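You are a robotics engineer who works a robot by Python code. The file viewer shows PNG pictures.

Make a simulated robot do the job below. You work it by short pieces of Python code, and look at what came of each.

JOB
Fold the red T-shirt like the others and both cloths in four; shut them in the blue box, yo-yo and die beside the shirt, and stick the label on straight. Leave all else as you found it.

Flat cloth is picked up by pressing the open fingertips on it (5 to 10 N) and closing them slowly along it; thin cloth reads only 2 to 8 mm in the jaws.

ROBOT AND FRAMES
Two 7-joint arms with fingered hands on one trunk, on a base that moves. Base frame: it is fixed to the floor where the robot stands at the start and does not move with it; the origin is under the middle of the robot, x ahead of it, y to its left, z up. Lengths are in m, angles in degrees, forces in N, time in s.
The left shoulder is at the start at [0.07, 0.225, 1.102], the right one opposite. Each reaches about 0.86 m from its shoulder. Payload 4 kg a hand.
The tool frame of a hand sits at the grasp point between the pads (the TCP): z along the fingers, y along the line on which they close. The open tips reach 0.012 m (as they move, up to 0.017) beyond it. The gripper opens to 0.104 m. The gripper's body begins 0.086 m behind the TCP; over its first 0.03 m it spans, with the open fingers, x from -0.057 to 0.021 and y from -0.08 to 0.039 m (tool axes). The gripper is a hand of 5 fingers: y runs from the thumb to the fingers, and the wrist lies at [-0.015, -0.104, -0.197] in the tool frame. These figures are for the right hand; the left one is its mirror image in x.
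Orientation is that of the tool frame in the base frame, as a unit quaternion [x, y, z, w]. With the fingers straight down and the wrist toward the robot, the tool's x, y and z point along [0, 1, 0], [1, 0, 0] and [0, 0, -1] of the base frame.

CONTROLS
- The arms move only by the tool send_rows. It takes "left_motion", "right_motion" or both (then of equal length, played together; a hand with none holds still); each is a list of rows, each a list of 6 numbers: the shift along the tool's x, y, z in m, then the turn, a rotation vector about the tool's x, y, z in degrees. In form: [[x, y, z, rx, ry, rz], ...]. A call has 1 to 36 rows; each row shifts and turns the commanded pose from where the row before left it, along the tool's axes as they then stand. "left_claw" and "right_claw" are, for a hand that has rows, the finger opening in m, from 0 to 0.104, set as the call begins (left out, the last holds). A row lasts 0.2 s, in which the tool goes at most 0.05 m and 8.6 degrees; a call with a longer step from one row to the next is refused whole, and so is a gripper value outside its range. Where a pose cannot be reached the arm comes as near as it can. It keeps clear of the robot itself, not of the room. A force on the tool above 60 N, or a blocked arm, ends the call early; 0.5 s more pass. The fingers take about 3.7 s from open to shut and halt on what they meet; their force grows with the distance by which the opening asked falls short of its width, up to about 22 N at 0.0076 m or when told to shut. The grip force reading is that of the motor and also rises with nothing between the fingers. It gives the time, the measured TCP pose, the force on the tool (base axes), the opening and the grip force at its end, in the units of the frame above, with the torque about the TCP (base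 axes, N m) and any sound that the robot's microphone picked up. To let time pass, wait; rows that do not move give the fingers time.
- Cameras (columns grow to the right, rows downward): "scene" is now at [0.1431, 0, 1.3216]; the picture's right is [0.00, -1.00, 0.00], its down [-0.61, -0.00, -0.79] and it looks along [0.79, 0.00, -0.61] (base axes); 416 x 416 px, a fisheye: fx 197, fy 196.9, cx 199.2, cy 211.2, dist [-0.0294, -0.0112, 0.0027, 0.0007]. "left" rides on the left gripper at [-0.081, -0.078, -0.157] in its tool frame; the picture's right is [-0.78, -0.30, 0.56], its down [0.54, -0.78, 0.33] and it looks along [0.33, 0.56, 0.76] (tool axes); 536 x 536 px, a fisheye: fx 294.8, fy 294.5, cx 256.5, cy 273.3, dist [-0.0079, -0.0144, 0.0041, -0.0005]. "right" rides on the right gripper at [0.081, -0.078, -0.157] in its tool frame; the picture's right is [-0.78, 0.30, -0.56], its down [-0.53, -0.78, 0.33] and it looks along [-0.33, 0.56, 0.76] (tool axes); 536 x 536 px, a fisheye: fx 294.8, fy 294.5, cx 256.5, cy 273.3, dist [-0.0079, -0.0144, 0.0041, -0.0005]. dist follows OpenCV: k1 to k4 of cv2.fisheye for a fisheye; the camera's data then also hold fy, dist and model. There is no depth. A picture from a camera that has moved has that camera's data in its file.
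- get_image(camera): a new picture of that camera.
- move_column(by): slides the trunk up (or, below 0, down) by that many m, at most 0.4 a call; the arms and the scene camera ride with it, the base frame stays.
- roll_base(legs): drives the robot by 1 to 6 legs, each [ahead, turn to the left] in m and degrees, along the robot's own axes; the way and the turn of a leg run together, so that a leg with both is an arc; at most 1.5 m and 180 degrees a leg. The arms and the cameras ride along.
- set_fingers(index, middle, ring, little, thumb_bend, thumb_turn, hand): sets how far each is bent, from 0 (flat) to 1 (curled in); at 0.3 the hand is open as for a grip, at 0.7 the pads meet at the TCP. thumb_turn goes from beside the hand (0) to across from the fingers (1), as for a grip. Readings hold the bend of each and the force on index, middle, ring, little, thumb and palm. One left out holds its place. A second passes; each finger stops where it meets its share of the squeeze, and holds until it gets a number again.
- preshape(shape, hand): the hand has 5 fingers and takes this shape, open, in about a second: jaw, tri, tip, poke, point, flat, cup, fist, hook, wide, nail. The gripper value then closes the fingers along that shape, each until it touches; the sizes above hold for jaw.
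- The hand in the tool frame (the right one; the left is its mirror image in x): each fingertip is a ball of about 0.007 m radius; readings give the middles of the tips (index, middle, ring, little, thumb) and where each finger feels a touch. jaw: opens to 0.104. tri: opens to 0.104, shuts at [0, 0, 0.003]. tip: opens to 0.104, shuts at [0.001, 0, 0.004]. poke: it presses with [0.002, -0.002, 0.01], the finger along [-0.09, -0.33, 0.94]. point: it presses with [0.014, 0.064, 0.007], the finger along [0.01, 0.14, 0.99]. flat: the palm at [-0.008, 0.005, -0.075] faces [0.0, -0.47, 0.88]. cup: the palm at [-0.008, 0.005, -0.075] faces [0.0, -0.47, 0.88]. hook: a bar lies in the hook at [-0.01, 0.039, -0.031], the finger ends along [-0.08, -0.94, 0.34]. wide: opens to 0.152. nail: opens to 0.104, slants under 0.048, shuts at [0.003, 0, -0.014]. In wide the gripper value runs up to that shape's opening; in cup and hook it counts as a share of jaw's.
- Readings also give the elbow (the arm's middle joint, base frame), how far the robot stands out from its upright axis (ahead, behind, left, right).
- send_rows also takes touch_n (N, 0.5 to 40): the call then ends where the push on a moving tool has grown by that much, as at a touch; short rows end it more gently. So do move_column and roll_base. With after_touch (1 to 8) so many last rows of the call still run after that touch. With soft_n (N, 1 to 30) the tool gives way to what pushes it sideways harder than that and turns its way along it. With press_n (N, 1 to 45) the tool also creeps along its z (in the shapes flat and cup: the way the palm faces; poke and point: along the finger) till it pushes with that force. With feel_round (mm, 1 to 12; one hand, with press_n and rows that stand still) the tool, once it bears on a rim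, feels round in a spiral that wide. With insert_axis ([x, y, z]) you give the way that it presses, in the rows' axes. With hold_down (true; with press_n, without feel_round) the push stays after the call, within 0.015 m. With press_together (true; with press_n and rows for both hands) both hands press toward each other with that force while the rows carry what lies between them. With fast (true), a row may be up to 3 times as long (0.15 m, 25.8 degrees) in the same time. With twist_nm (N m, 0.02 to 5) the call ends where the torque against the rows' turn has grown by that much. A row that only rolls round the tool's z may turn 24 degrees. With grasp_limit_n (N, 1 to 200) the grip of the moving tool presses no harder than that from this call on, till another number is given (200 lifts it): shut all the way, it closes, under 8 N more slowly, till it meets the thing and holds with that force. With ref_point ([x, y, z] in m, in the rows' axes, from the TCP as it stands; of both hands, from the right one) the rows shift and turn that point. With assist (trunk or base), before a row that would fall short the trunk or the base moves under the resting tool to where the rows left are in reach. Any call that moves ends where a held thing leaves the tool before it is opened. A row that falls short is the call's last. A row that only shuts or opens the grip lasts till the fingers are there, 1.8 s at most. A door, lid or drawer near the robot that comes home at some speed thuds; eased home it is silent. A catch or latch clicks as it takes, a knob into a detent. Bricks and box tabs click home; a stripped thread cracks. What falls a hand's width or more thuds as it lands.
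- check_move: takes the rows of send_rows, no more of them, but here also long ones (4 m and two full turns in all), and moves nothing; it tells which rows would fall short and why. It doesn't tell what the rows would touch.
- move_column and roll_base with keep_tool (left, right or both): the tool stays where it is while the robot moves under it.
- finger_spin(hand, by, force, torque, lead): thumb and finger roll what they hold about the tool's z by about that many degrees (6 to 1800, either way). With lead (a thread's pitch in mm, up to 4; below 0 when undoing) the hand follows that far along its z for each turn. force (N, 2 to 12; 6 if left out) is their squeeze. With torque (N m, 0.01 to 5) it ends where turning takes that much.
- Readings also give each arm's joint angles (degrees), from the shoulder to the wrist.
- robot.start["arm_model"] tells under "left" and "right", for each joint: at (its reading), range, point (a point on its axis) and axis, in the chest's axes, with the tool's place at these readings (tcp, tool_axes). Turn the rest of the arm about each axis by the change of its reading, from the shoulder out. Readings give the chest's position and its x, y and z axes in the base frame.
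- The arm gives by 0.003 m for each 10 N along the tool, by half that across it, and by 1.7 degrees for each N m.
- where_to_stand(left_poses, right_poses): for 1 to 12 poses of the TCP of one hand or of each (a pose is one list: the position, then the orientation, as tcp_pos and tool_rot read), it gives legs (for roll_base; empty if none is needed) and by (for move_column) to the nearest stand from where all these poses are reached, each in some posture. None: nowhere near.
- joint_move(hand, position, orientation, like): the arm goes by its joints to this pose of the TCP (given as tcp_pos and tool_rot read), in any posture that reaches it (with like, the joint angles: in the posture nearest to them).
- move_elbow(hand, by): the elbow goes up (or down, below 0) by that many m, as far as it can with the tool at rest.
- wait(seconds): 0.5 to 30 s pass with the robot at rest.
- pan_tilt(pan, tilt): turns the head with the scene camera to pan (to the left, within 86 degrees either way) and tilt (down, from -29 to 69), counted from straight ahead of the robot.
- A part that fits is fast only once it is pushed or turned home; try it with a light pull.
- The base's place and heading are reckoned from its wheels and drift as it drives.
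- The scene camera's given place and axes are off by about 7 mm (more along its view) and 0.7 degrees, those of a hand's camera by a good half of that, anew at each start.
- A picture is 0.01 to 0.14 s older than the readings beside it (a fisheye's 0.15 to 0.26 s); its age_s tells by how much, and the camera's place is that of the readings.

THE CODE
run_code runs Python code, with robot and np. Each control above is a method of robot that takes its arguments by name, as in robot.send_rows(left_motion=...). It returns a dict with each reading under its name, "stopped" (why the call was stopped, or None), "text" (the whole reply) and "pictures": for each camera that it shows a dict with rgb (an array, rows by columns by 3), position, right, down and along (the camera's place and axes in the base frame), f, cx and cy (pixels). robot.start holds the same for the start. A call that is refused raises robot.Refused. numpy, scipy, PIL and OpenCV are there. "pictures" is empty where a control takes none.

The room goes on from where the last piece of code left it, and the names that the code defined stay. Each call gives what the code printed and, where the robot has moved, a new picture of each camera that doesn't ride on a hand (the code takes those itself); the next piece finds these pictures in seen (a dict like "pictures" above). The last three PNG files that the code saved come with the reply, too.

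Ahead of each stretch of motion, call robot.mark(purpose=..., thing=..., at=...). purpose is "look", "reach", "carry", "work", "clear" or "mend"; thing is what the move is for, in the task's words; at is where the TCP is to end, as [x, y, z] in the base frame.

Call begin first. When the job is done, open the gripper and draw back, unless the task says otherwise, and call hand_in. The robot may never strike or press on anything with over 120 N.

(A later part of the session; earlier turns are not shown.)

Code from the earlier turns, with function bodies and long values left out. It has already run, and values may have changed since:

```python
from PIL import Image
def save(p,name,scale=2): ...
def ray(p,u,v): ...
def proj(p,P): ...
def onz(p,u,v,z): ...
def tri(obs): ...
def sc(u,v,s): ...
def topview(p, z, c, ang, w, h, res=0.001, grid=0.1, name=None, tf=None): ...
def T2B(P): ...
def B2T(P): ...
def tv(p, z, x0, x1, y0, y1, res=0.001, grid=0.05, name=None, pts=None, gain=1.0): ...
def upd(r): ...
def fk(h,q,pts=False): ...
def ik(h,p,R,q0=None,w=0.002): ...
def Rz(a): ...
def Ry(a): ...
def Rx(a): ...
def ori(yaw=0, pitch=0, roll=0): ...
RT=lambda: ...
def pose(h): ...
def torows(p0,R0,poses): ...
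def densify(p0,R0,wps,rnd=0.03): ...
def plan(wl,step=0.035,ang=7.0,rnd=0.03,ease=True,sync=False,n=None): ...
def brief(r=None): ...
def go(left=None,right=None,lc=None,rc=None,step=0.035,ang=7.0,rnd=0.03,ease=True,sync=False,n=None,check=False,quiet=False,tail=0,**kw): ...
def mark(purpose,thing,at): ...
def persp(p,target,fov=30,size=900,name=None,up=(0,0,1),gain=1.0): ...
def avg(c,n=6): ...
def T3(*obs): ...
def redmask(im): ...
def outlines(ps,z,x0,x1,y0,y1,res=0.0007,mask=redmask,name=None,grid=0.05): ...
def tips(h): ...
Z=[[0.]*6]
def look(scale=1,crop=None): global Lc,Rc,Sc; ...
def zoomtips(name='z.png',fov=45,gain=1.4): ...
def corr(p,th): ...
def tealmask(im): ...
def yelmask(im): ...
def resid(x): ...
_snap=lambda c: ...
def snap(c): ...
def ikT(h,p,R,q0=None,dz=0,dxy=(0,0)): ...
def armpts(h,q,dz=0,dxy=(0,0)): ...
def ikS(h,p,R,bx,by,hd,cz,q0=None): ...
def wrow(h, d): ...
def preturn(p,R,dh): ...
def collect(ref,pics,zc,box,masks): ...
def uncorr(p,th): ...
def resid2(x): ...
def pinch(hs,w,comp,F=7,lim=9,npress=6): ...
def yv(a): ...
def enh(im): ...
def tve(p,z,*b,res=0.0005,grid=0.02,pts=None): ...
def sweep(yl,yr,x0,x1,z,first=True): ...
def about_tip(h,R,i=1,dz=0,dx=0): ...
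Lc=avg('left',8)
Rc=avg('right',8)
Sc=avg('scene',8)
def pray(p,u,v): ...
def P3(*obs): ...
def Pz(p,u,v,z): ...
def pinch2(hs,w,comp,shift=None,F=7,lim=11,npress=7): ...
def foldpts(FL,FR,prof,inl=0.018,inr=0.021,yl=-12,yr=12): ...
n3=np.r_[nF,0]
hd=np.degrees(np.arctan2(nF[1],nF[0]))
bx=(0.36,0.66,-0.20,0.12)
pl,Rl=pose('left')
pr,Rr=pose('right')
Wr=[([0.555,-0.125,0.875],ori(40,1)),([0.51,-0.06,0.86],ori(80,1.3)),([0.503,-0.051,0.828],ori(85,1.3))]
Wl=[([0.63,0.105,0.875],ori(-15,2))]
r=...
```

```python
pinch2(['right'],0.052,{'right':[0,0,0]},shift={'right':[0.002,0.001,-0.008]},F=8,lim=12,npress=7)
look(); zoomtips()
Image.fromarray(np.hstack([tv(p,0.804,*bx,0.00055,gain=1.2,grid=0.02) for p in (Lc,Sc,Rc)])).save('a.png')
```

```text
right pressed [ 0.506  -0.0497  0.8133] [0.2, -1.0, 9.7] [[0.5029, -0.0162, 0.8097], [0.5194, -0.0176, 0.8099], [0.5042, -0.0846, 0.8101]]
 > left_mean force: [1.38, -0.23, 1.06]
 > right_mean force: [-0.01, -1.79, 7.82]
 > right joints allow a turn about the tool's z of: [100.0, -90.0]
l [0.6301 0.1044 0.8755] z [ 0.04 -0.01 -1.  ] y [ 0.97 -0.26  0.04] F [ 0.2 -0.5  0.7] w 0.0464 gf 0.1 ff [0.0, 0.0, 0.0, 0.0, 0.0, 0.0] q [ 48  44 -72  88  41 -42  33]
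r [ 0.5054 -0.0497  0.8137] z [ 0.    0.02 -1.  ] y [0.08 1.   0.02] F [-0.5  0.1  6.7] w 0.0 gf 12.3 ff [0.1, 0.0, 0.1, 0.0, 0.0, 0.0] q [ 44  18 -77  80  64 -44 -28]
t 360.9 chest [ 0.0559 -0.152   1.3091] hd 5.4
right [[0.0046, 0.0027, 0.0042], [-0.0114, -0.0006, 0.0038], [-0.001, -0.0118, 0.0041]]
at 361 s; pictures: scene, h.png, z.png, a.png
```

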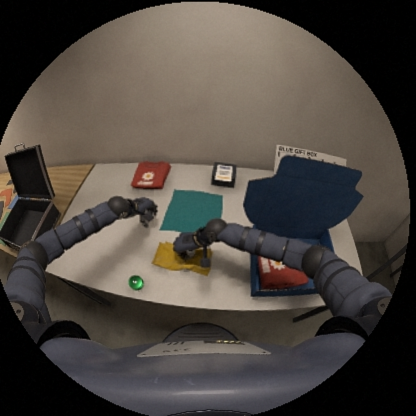

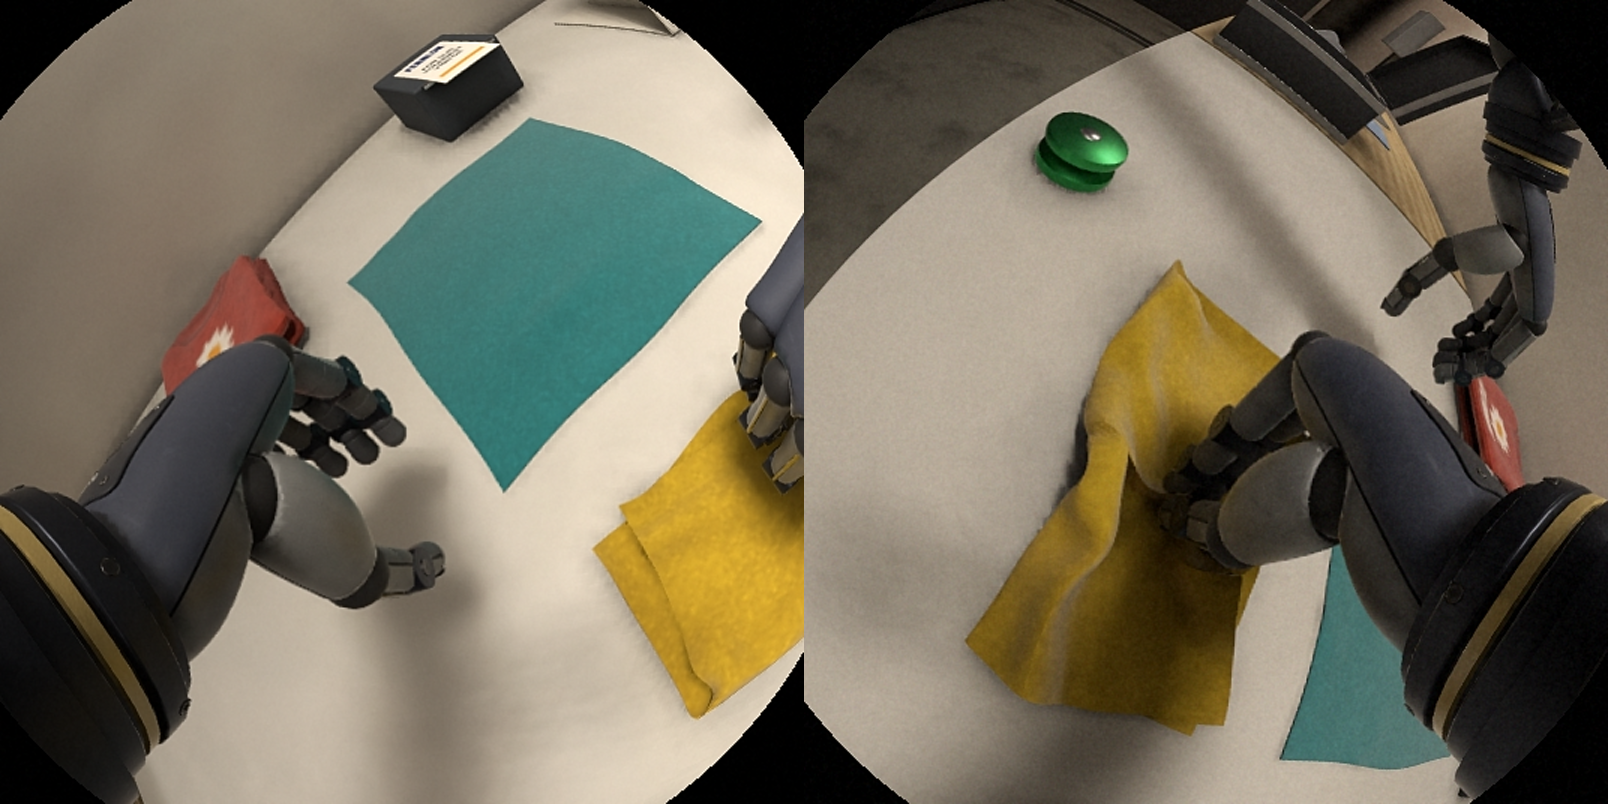

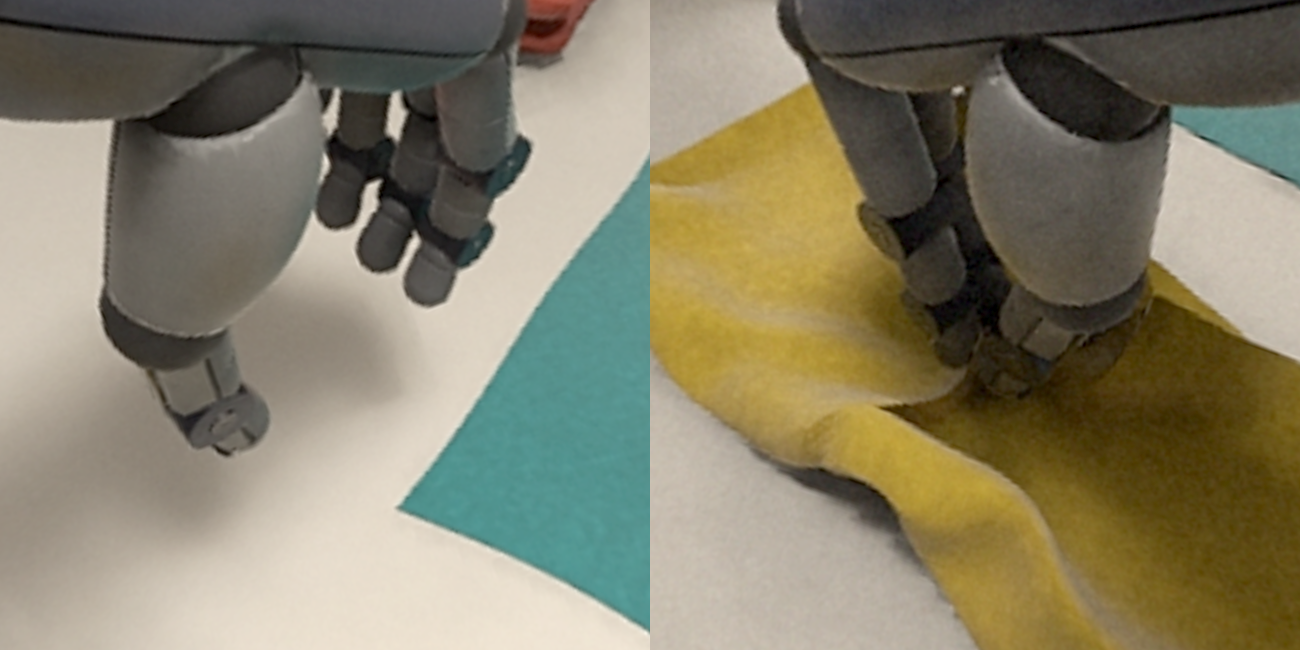

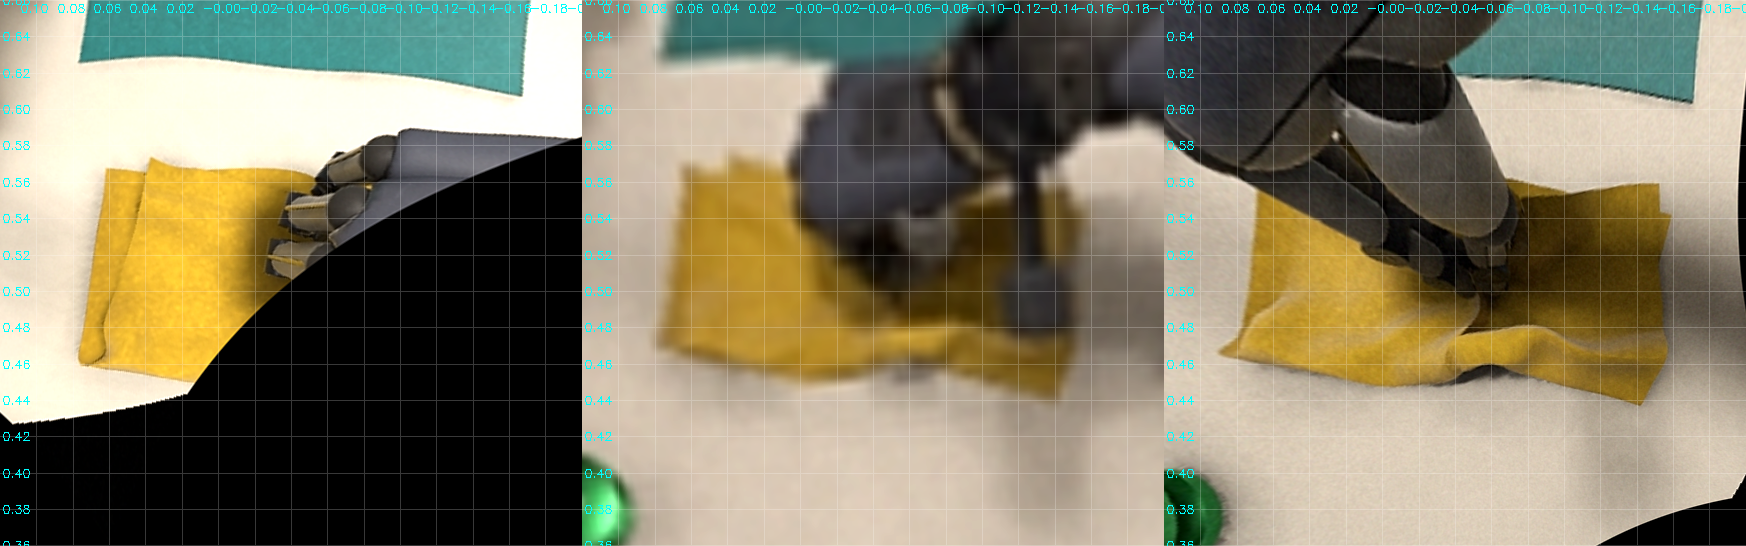

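```python
pr,Rr=pose('right')
mark('carry','yellow cloth',pr+[0,0,0.04])
r=go(right=[(pr+[0,0,0.042],None)],left=[([0.645,0.10,0.875],ori(-35,-8))],step=0.012,ang=5)
look()
Image.fromarray(np.hstack([persp(Lc,[0.53,-0.03,0.82],55,800,gain=1.3)['rgb'],persp(Rc,[0.50,-0.06,0.82],65,800,gain=1.5)['rgb']])).save('z.png')
Image.fromarray(np.hstack([tv(p,0.804,*bx,0.00055,gain=1.2,grid=0.02) for p in (Lc,Sc,Rc)])).save('a.png')
```

```text
> left joints allow a turn about the tool's z of: [50.0, -140.0]
 > right joints allow a turn about the tool's z of: [110.0, -110.0]
l [0.6455 0.0997 0.8745] z [-0.12  0.08 -0.99] y [ 0.81 -0.57 -0.14] F [-0.2  0.2  0.9] w 0.0464 gf 0.1 ff [0.0, 0.0, 0.1, 0.0, 0.0, 0.0] q [ 59  37 -79  72  73 -46  -8]
r [ 0.5052 -0.0501  0.8526] z [-0.    0.02 -1.  ] y [0.08 1.   0.02] F [-1.1 -0.7  0.8] w 0.0 gf 12.1 ff [0.0, 0.0, 0.1, 0.0, 0.1, 0.0] q [ 46  20 -76  86  63 -48 -23]
t 362.7 chest [ 0.0565 -0.1517  1.3088] hd 5.4
at 363 s; pictures: scene, h.png, z.png, a.png
```

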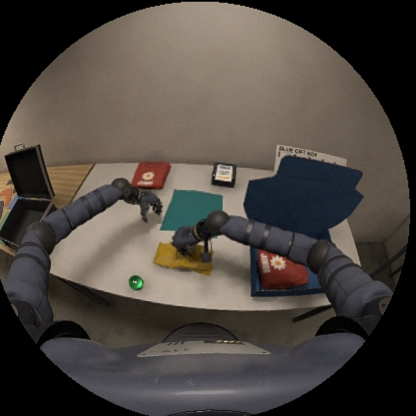

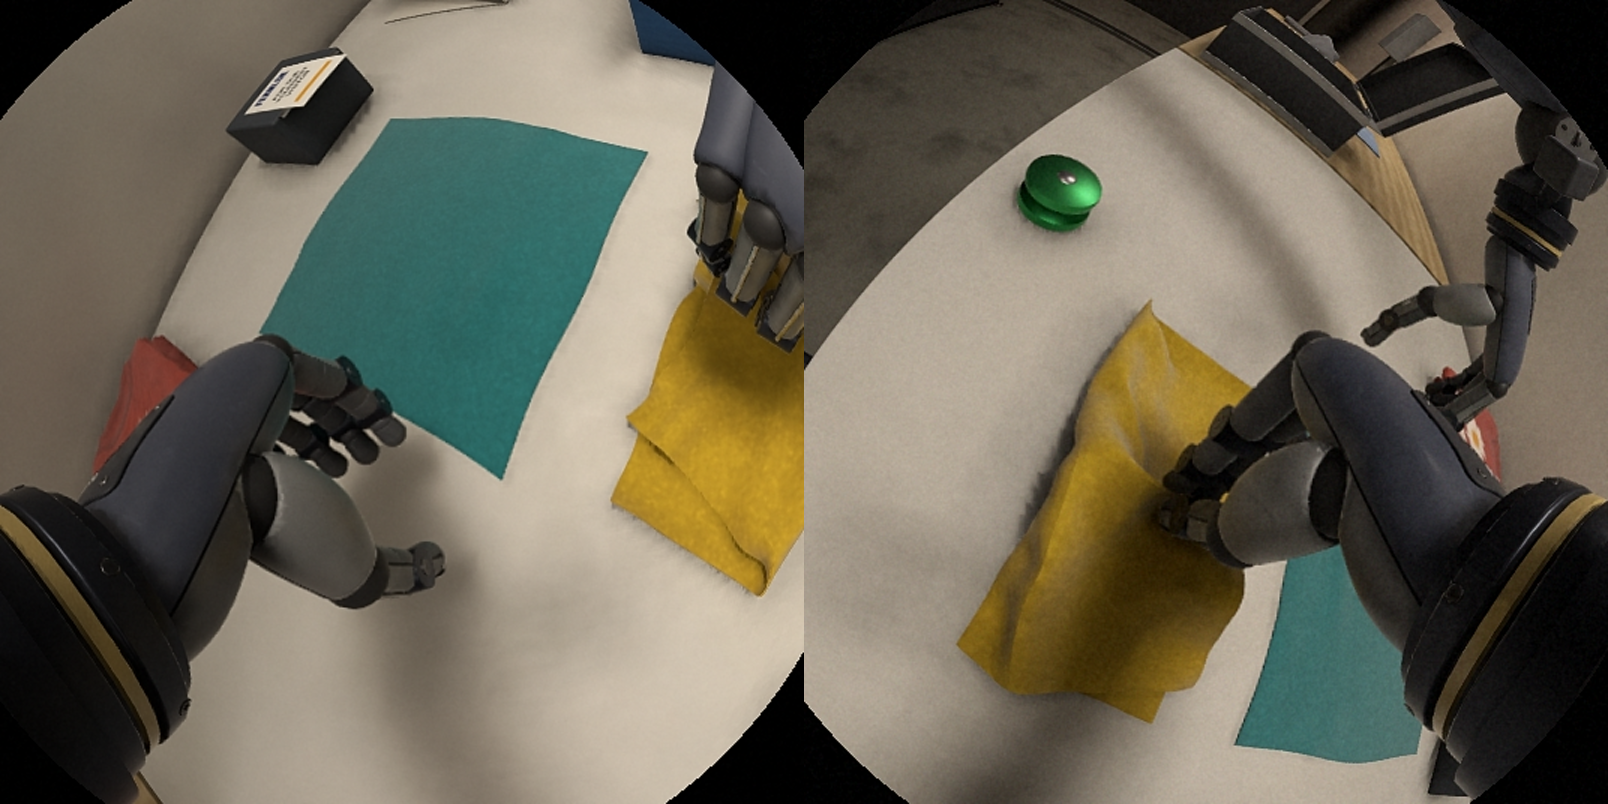

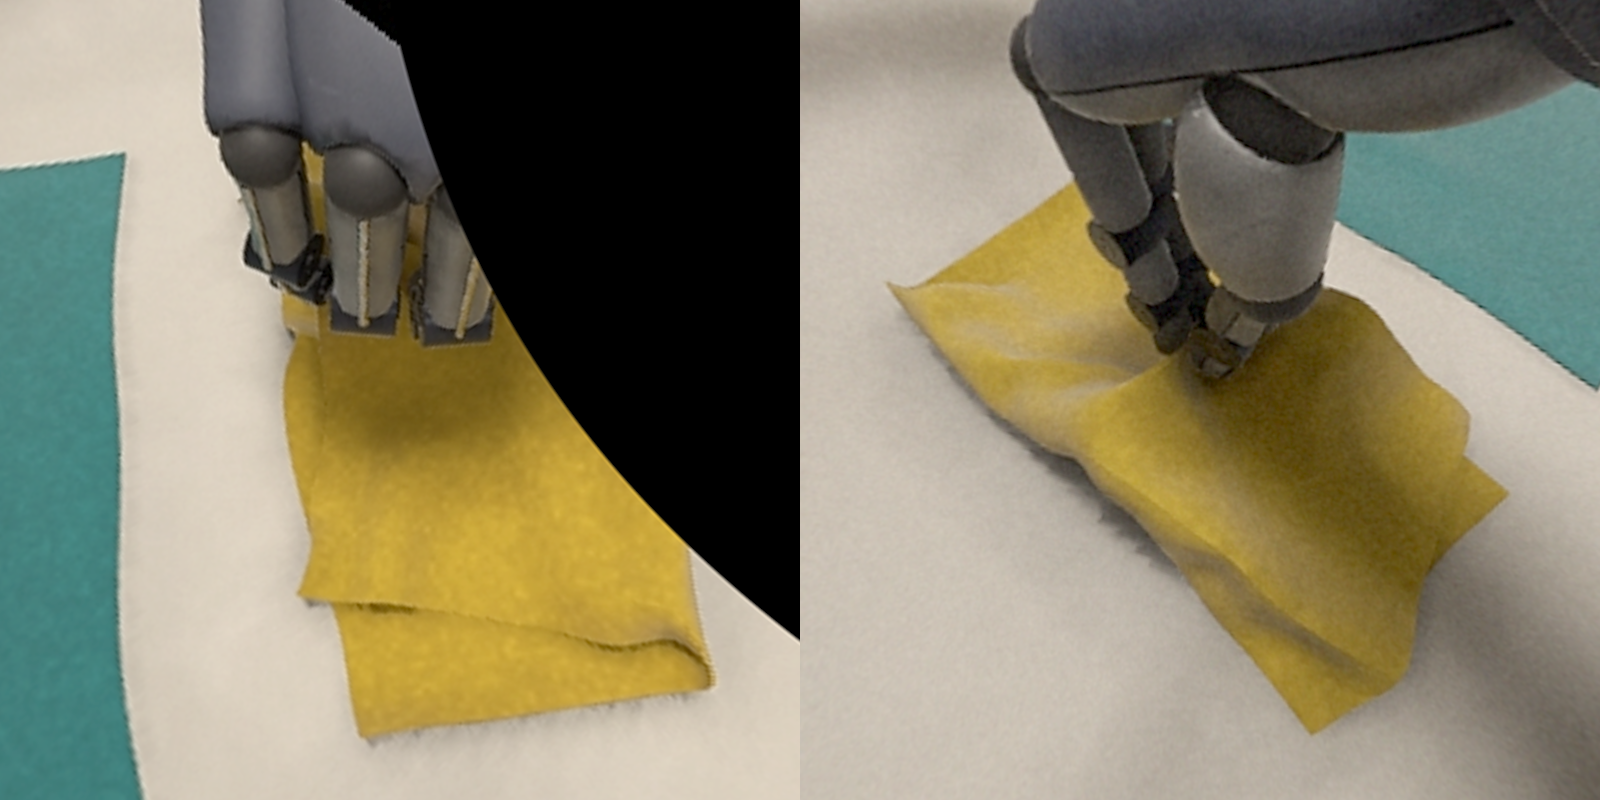

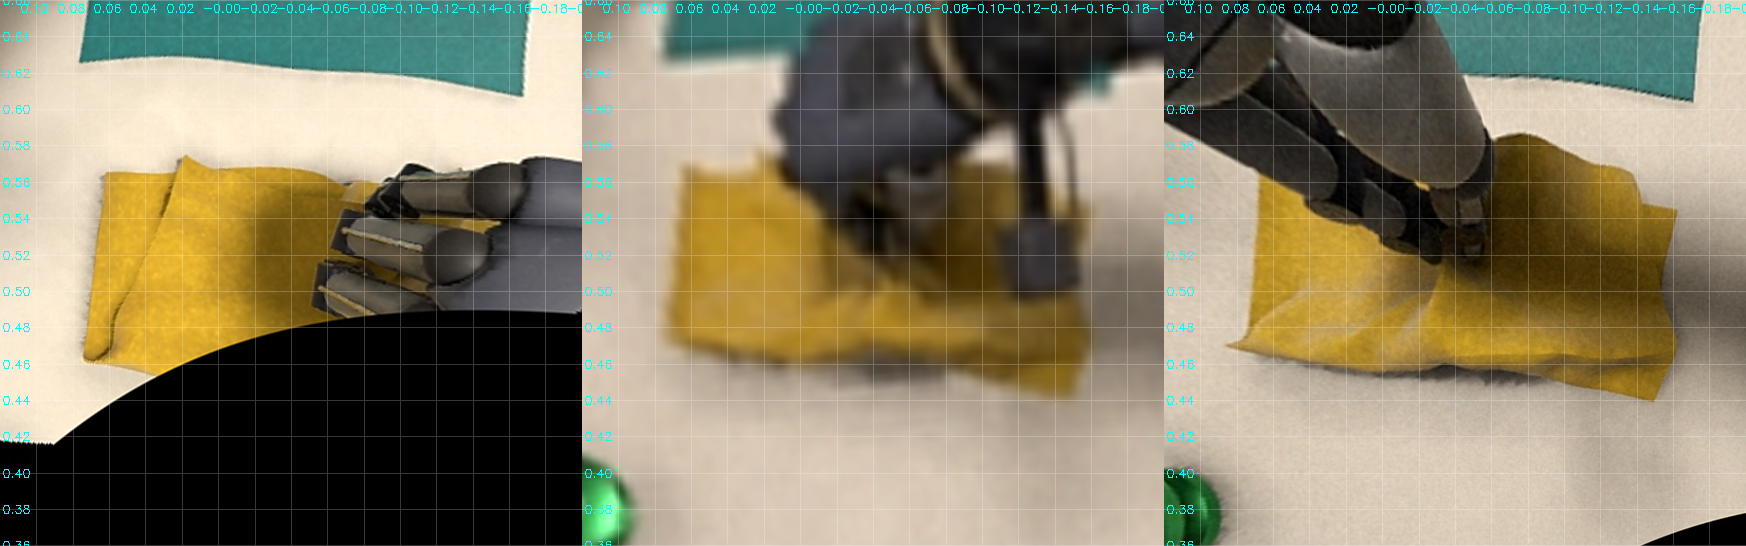

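```python
pr,Rr=pose('right')
mark('mend','yellow cloth: spread the top layer again',[0.504,-0.05,0.814])
r=go(right=[([0.504,-0.046,0.818],None)],step=0.01)
look()
Image.fromarray(np.hstack([tv(p,0.804,*bx,0.00055,gain=1.2,grid=0.02) for p in (Lc,Sc,Rc)])).save('a.png')
```

```text
> right joints allow a turn about the tool's z of: [100.0, -90.0]
l [0.6456 0.1    0.8744] z [-0.12  0.08 -0.99] y [ 0.81 -0.57 -0.14] F [-0.4  0.4  0.8] w 0.0464 gf 0.0 ff [0.0, 0.1, 0.0, 0.0, 0.1, 0.1] q [ 59  38 -79  72  73 -46  -8]
r [ 0.5037 -0.0456  0.8178] z [-0.    0.02 -1.  ] y [0.08 1.   0.02] F [-1.1  0.4  1.3] w 0.0 gf 11.7 ff [0.1, 0.0, 0.0, 0.1, 0.0, 0.1] q [ 44  18 -77  80  64 -44 -27]
t 364.3 chest [ 0.0565 -0.1518  1.3088] hd 5.4
at 364 s; pictures: scene, h.png, a.png
```

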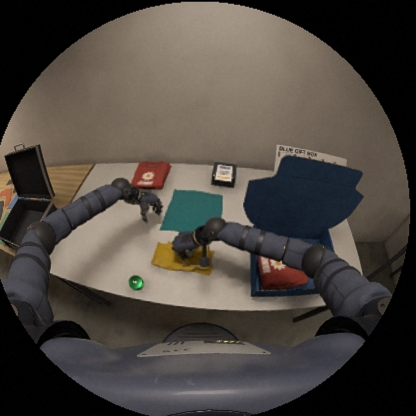

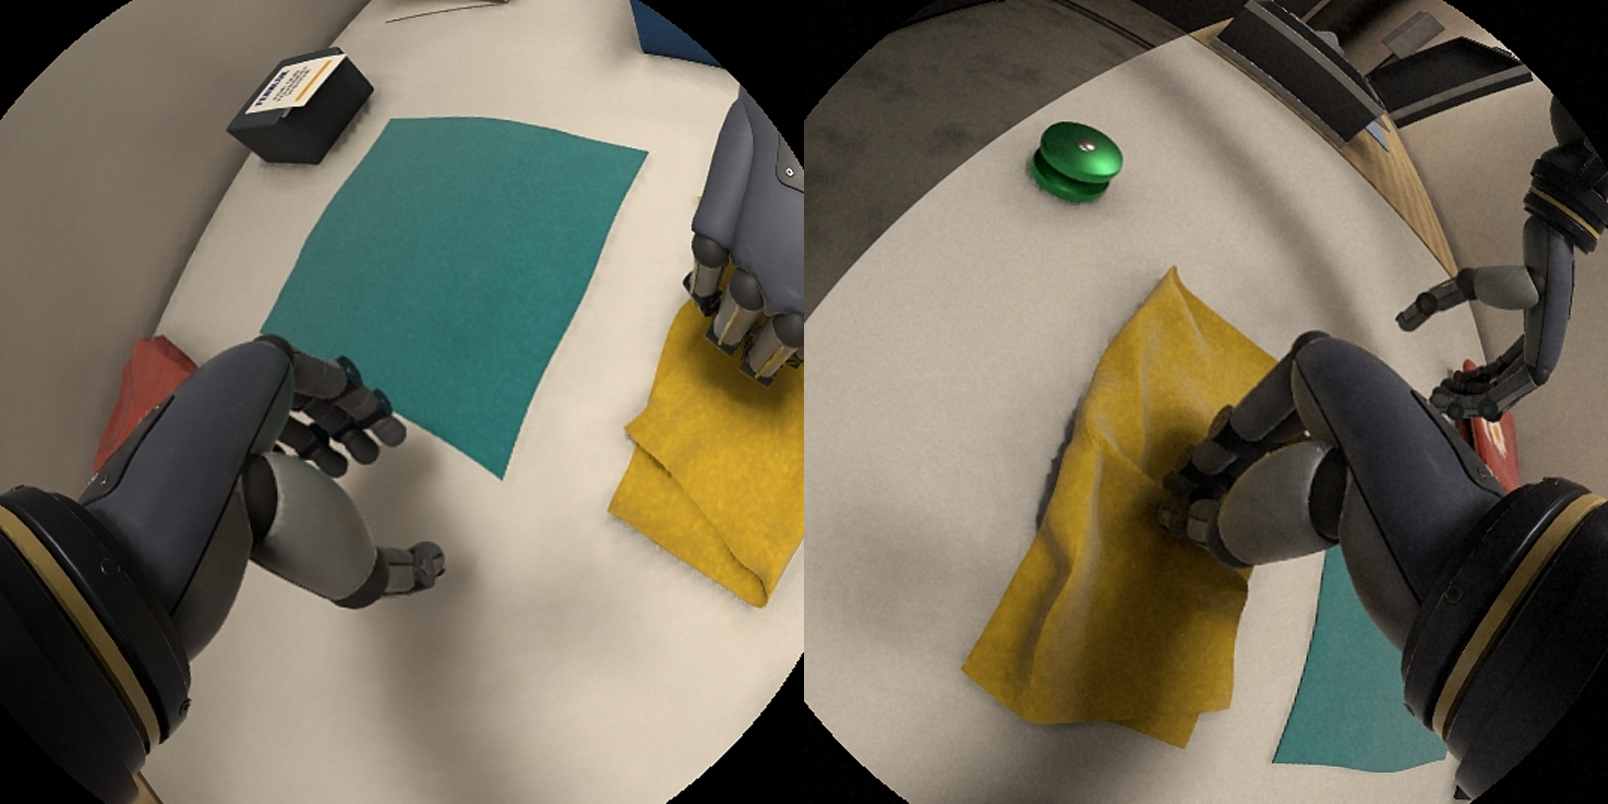

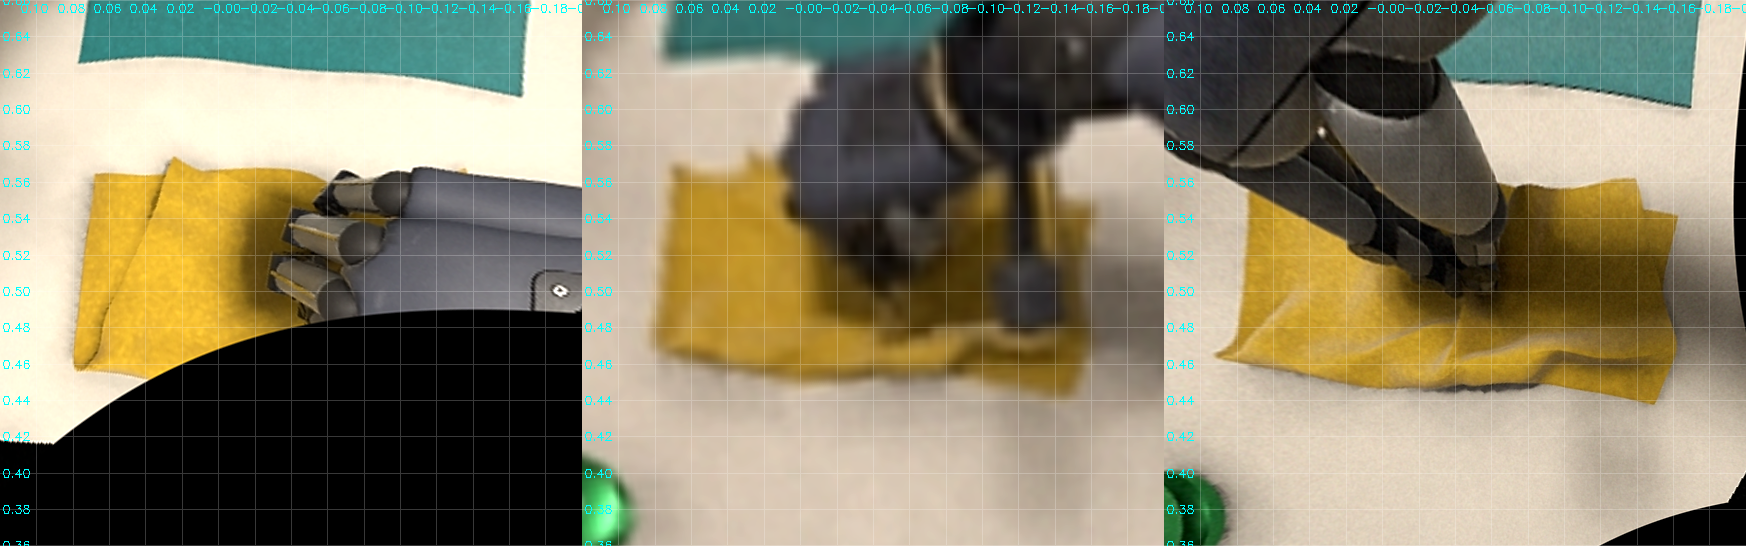

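```python
upd(robot.send_rows(right_motion=Z*3,press_n=6))
n=13
r=upd(robot.send_rows(right_motion=[wrow('right',np.array([0.0,0.004,0])/n)]*n+Z,right_claw=0.072,press_n=6)); brief(r)
print(tips('right')[[0,1,4]])
look()
Image.fromarray(np.hstack([tv(p,0.804,*bx,0.00055,gain=1.2,grid=0.02) for p in (Lc,Sc,Rc)])).save('a.png')
```

```text
> right joints allow a turn about the tool's z of: [100.0, -80.0]
l [0.6451 0.0997 0.8749] z [-0.11  0.08 -0.99] y [ 0.81 -0.57 -0.14] F [-0.4  0.5  0.7] w 0.0464 gf 0.0 ff [0.0, 0.1, 0.0, 0.1, 0.0, 0.0] q [ 59  38 -79  72  73 -46  -8]
r [ 0.5049 -0.0425  0.8125] z [-0.    0.02 -1.  ] y [0.08 1.   0.02] F [-1.  -1.9  5.5] w 0.0609 gf 0.6 ff [0.0, 0.0, 0.0, 0.1, 0.0, 0.1] q [ 43  16 -77  79  63 -44 -27]
t 368.8 chest [ 0.0558 -0.1521  1.3088] hd 5.4
[[ 0.5024 -0.0069  0.8097]
 [ 0.5195 -0.0064  0.8087]
 [ 0.5015 -0.0855  0.8089]]
at 369 s; pictures: scene, h.png, a.png
```

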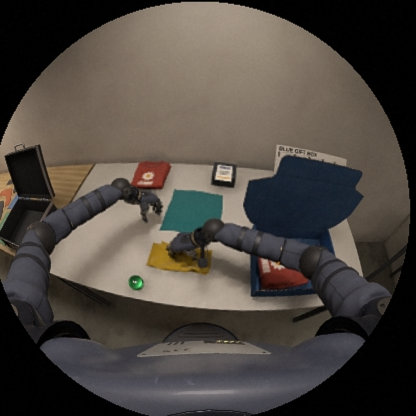

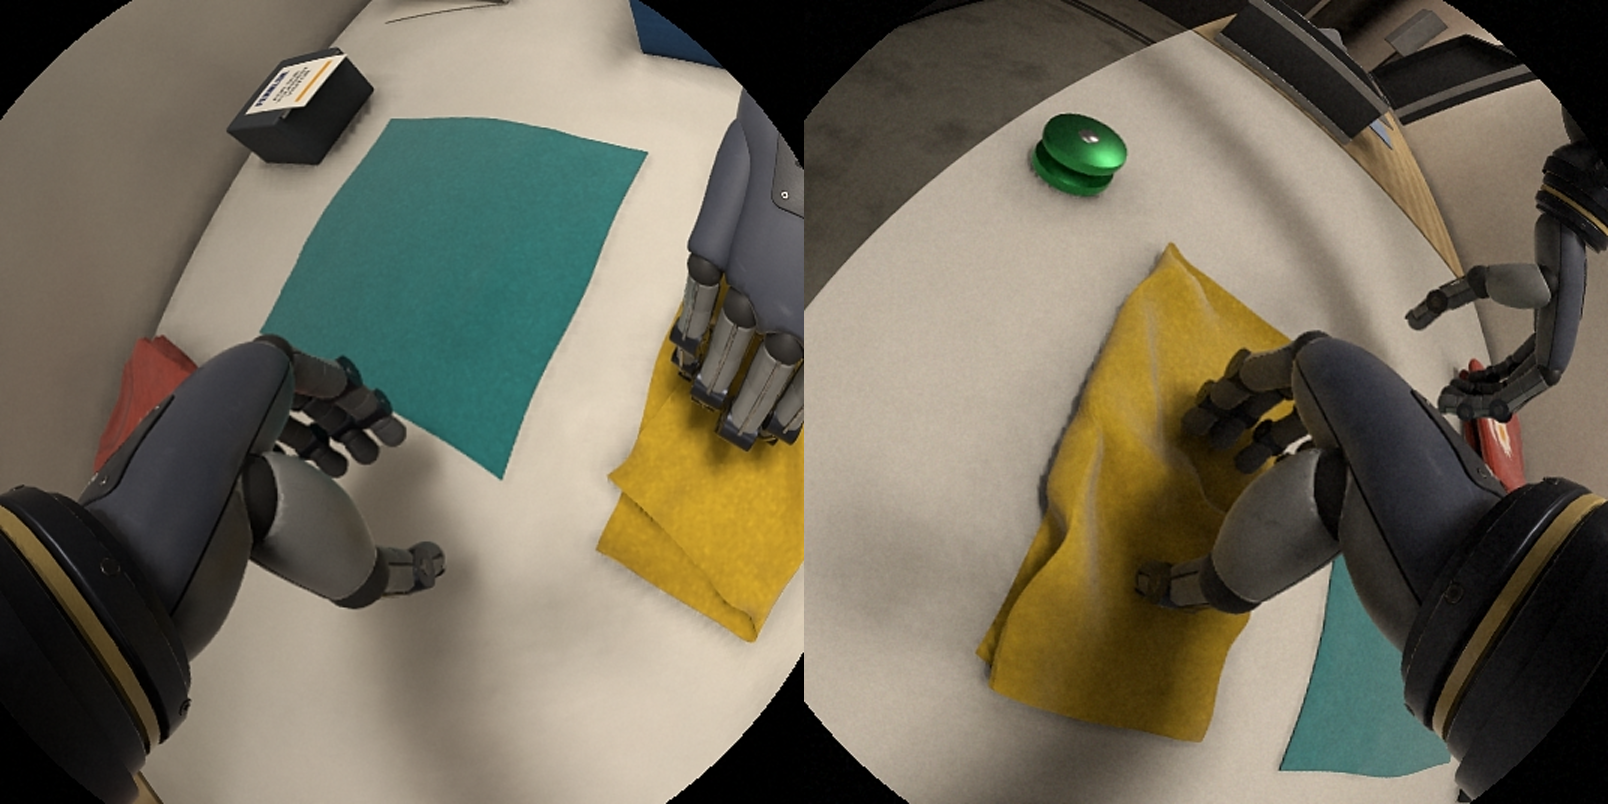

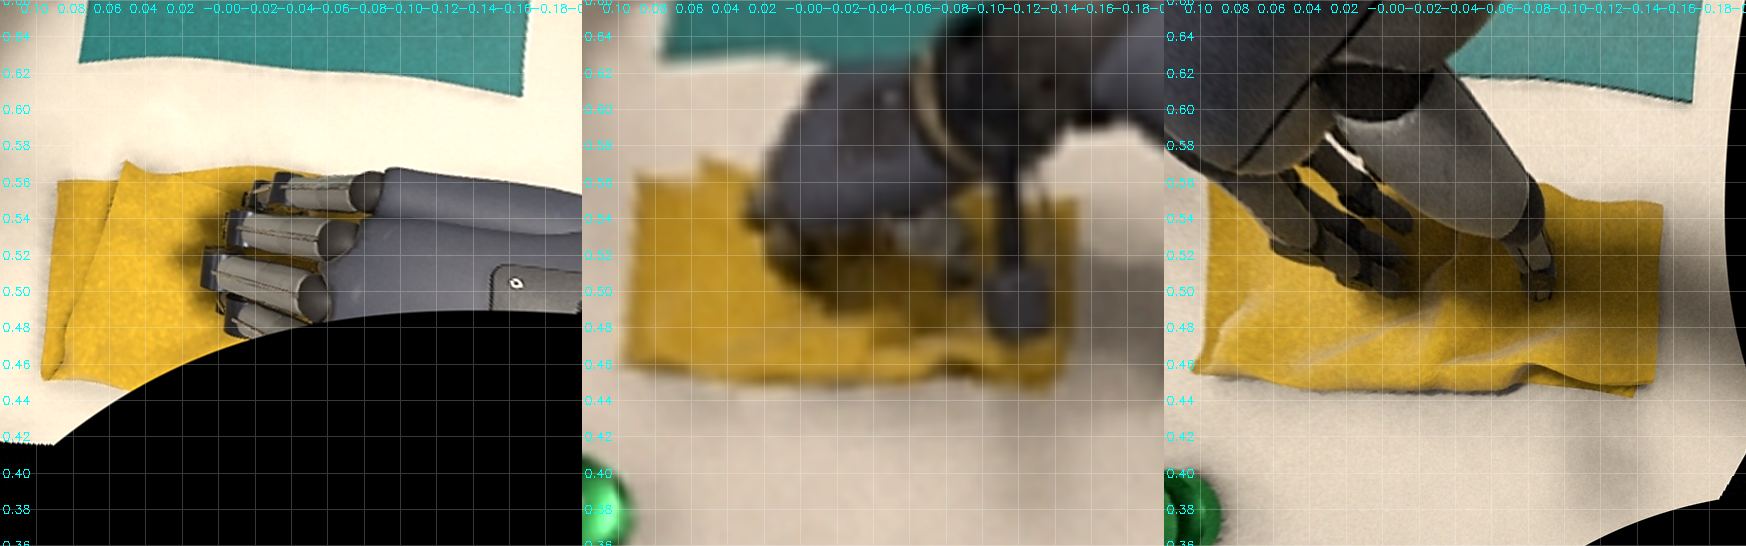

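```python
pr,Rr=pose('right')
r=go(right=[(pr+[0,0,0.025],None),([0.535,-0.058,0.845],None)],step=0.015,rnd=0.015,rc=0.061)
print(tips('right')[[0,1,4]])
look()
Image.fromarray(np.hstack([persp(Lc,[0.54,-0.02,0.81],50,800,gain=1.3)['rgb'],persp(Rc,[0.52,-0.05,0.81],60,800,gain=1.6)['rgb']])).save('z.png')
Image.fromarray(np.hstack([tv(p,0.804,*bx,0.00055,gain=1.2,grid=0.02,pts=tips('right')[[0,1,4]]) for p in (Lc,Sc,Rc)])).save('a.png')
```

```text
> right joints allow a turn about the tool's z of: [110.0, -80.0]
l [0.6457 0.0999 0.8745] z [-0.12  0.08 -0.99] y [ 0.81 -0.57 -0.14] F [-0.8 -0.5  1.3] w 0.0464 gf 0.1 ff [0.1, 0.0, 0.0, 0.0, 0.1, 0.1] q [ 59  38 -79  72  73 -46  -8]
r [ 0.5349 -0.0582  0.8422] z [-0.    0.02 -1.  ] y [0.08 1.   0.02] F [-1.2  0.6  0.6] w 0.0594 gf 0.1 ff [0.1, 0.1, 0.0, 0.0, 0.0, 0.0] q [ 46  19 -74  79  69 -47 -31]
t 370.4 chest [ 0.0567 -0.1518  1.3088] hd 5.4
[[ 0.5318 -0.0208  0.8387]
 [ 0.5491 -0.0217  0.8393]
 [ 0.5322 -0.0966  0.8386]]
at 370 s; pictures: scene, h.png, z.png, a.png
```

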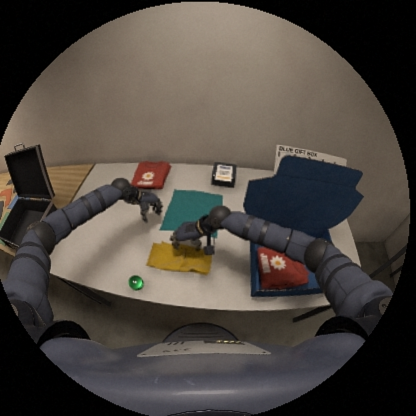

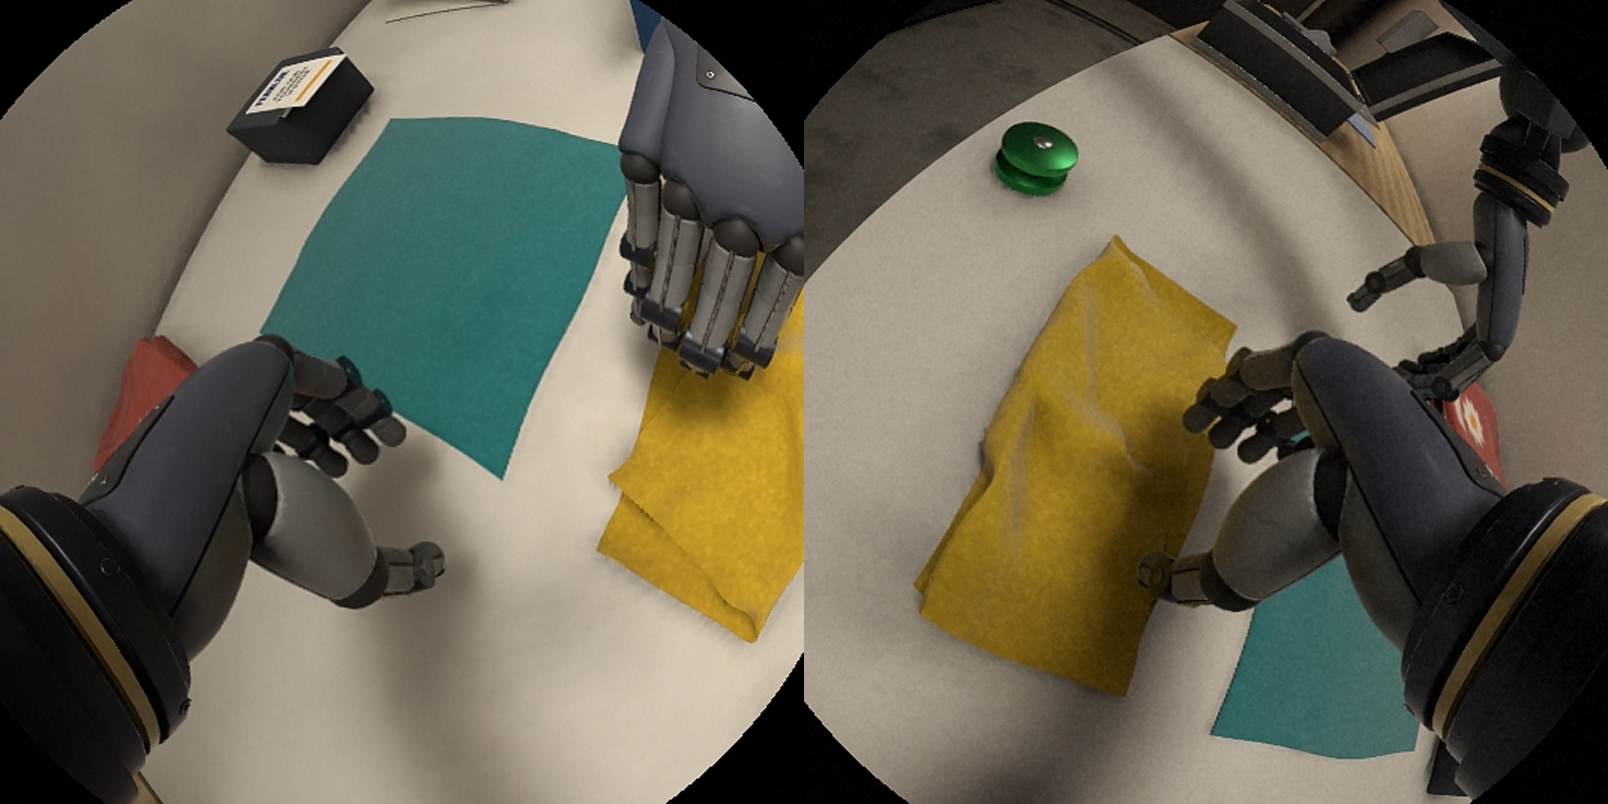

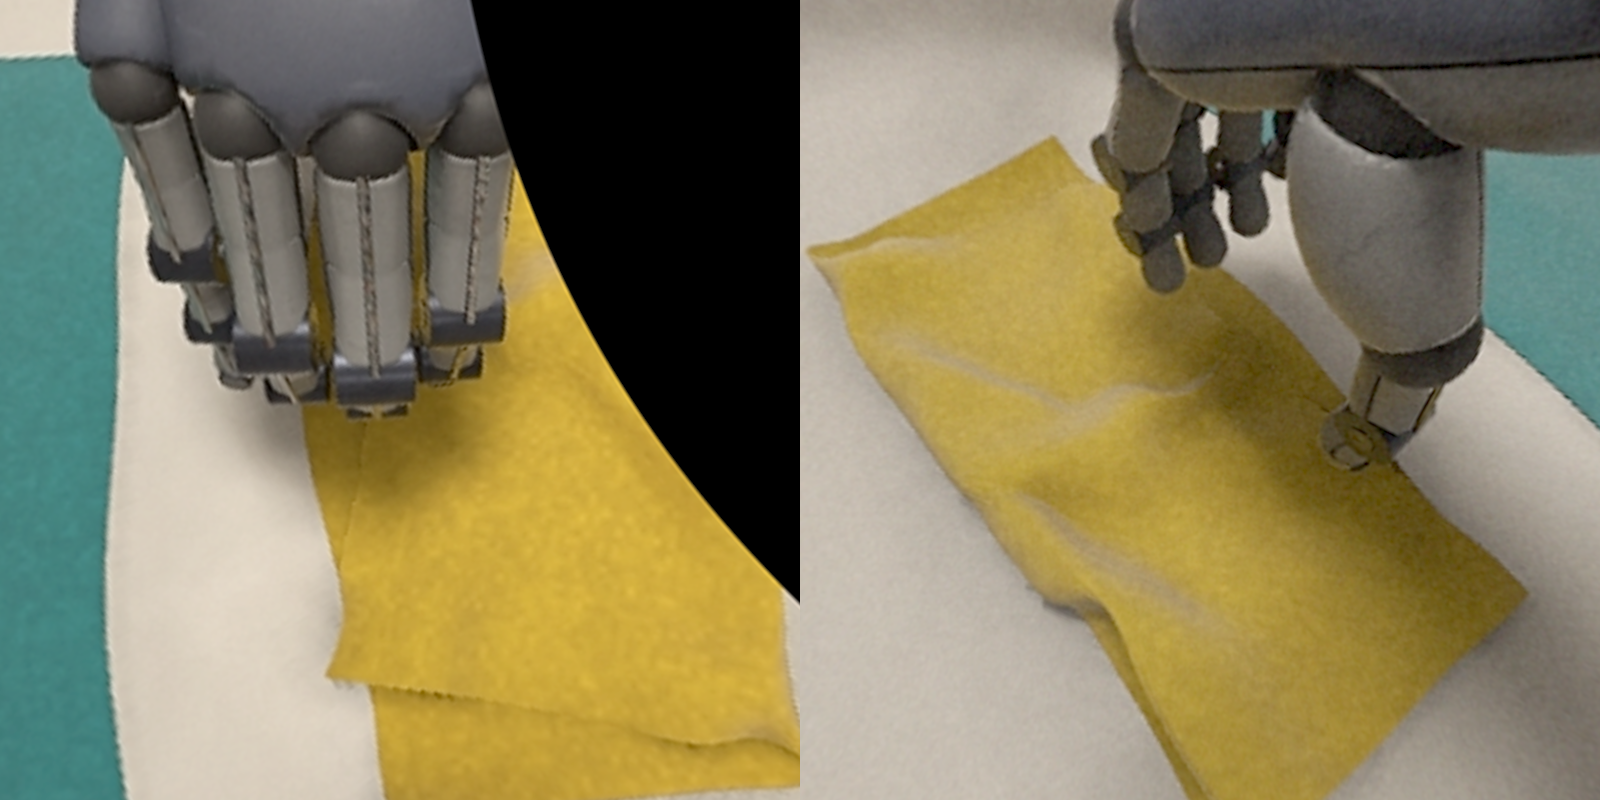

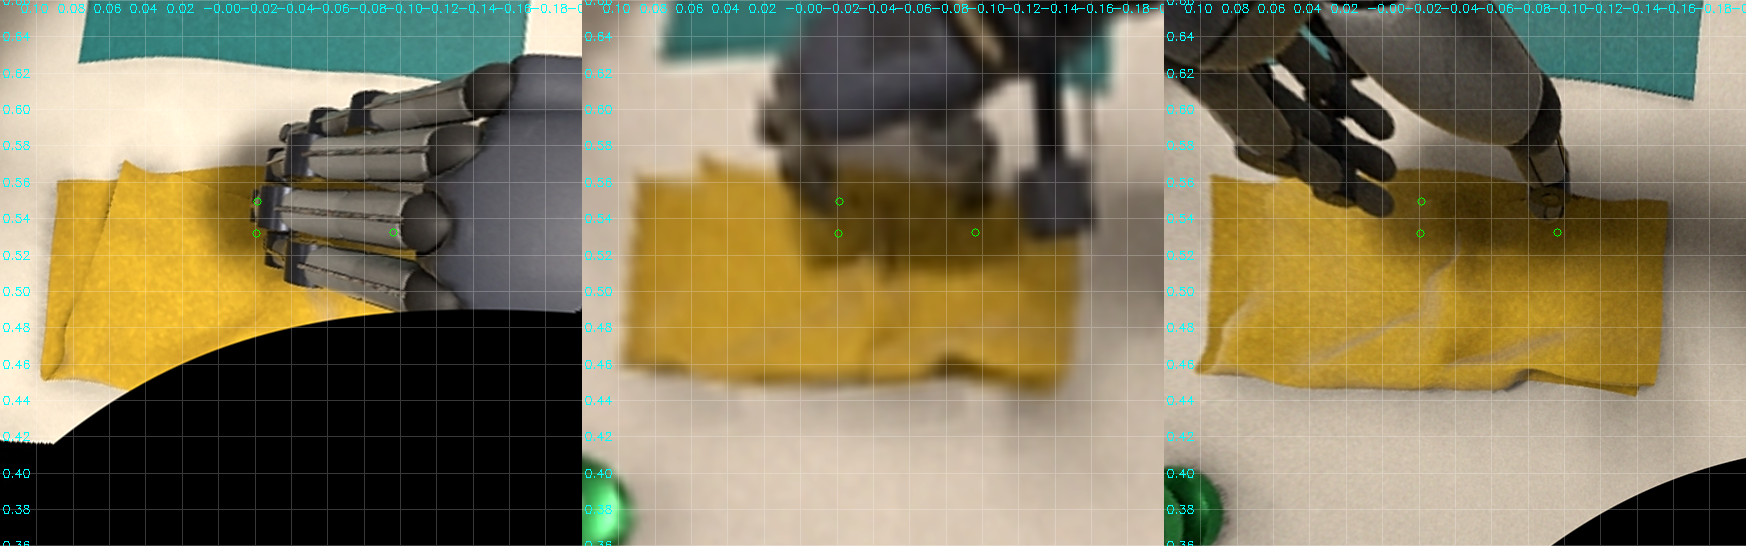

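```python
r=go(right=[([0.529,-0.043,0.835],None),([0.528,-0.04,0.820],None)],step=0.012,rnd=0.008,quiet=True)
upd(robot.send_rows(right_motion=Z*5,press_n=6)); print(tips('right')[[0,1,4]])
n=7
r=upd(robot.send_rows(right_motion=[wrow('right',np.array([0.0,0.018,0])/n)]*n+Z*2,right_claw=0.098,press_n=6)); brief(r)
print(tips('right')[[0,1,4]])
look()
Image.fromarray(np.hstack([persp(Lc,[0.54,-0.0,0.81],50,800,gain=1.3)['rgb'],persp(Rc,[0.52,-0.05,0.81],60,800,gain=1.6)['rgb']])).save('z.png')
Image.fromarray(np.hstack([tv(p,0.804,*bx,0.00055,gain=1.2,grid=0.02) for p in (Lc,Sc,Rc)])).save('a.png')
```

```text
[[ 0.5248 -0.0018  0.81  ]
 [ 0.5422 -0.0027  0.8106]
 [ 0.5252 -0.0777  0.8099]]
 > left_mean force: [-0.27, -0.83, 1.5]
 > right_mean force: [0.36, -2.31, 7.06]
 > right joints allow a turn about the tool's z of: [90.0, -60.0]
l [0.6452 0.0995 0.8747] z [-0.11  0.08 -0.99] y [ 0.81 -0.57 -0.14] F [-0.8 -0.4  1.5] w 0.0464 gf 0.1 ff [0.0, 0.0, 0.0, 0.0, 0.1, 0.0] q [ 59  37 -79  72  73 -46  -8]
r [ 0.5282 -0.0213  0.8124] z [ 0.    0.02 -1.  ] y [0.08 1.   0.02] F [-1.6 -1.9  6.9] w 0.0971 gf 0.0 ff [0.0, 0.1, 0.1, 0.0, 0.1, 0.0] q [ 45  11 -76  70  67 -44 -32]
t 375.0 chest [ 0.056  -0.1522  1.3088] hd 5.4
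[[ 0.5268  0.0354  0.8092]
 [ 0.544   0.0345  0.8096]
 [ 0.5232 -0.0779  0.8096]]
at 375 s; pictures: scene, h.png, z.png, a.png
```

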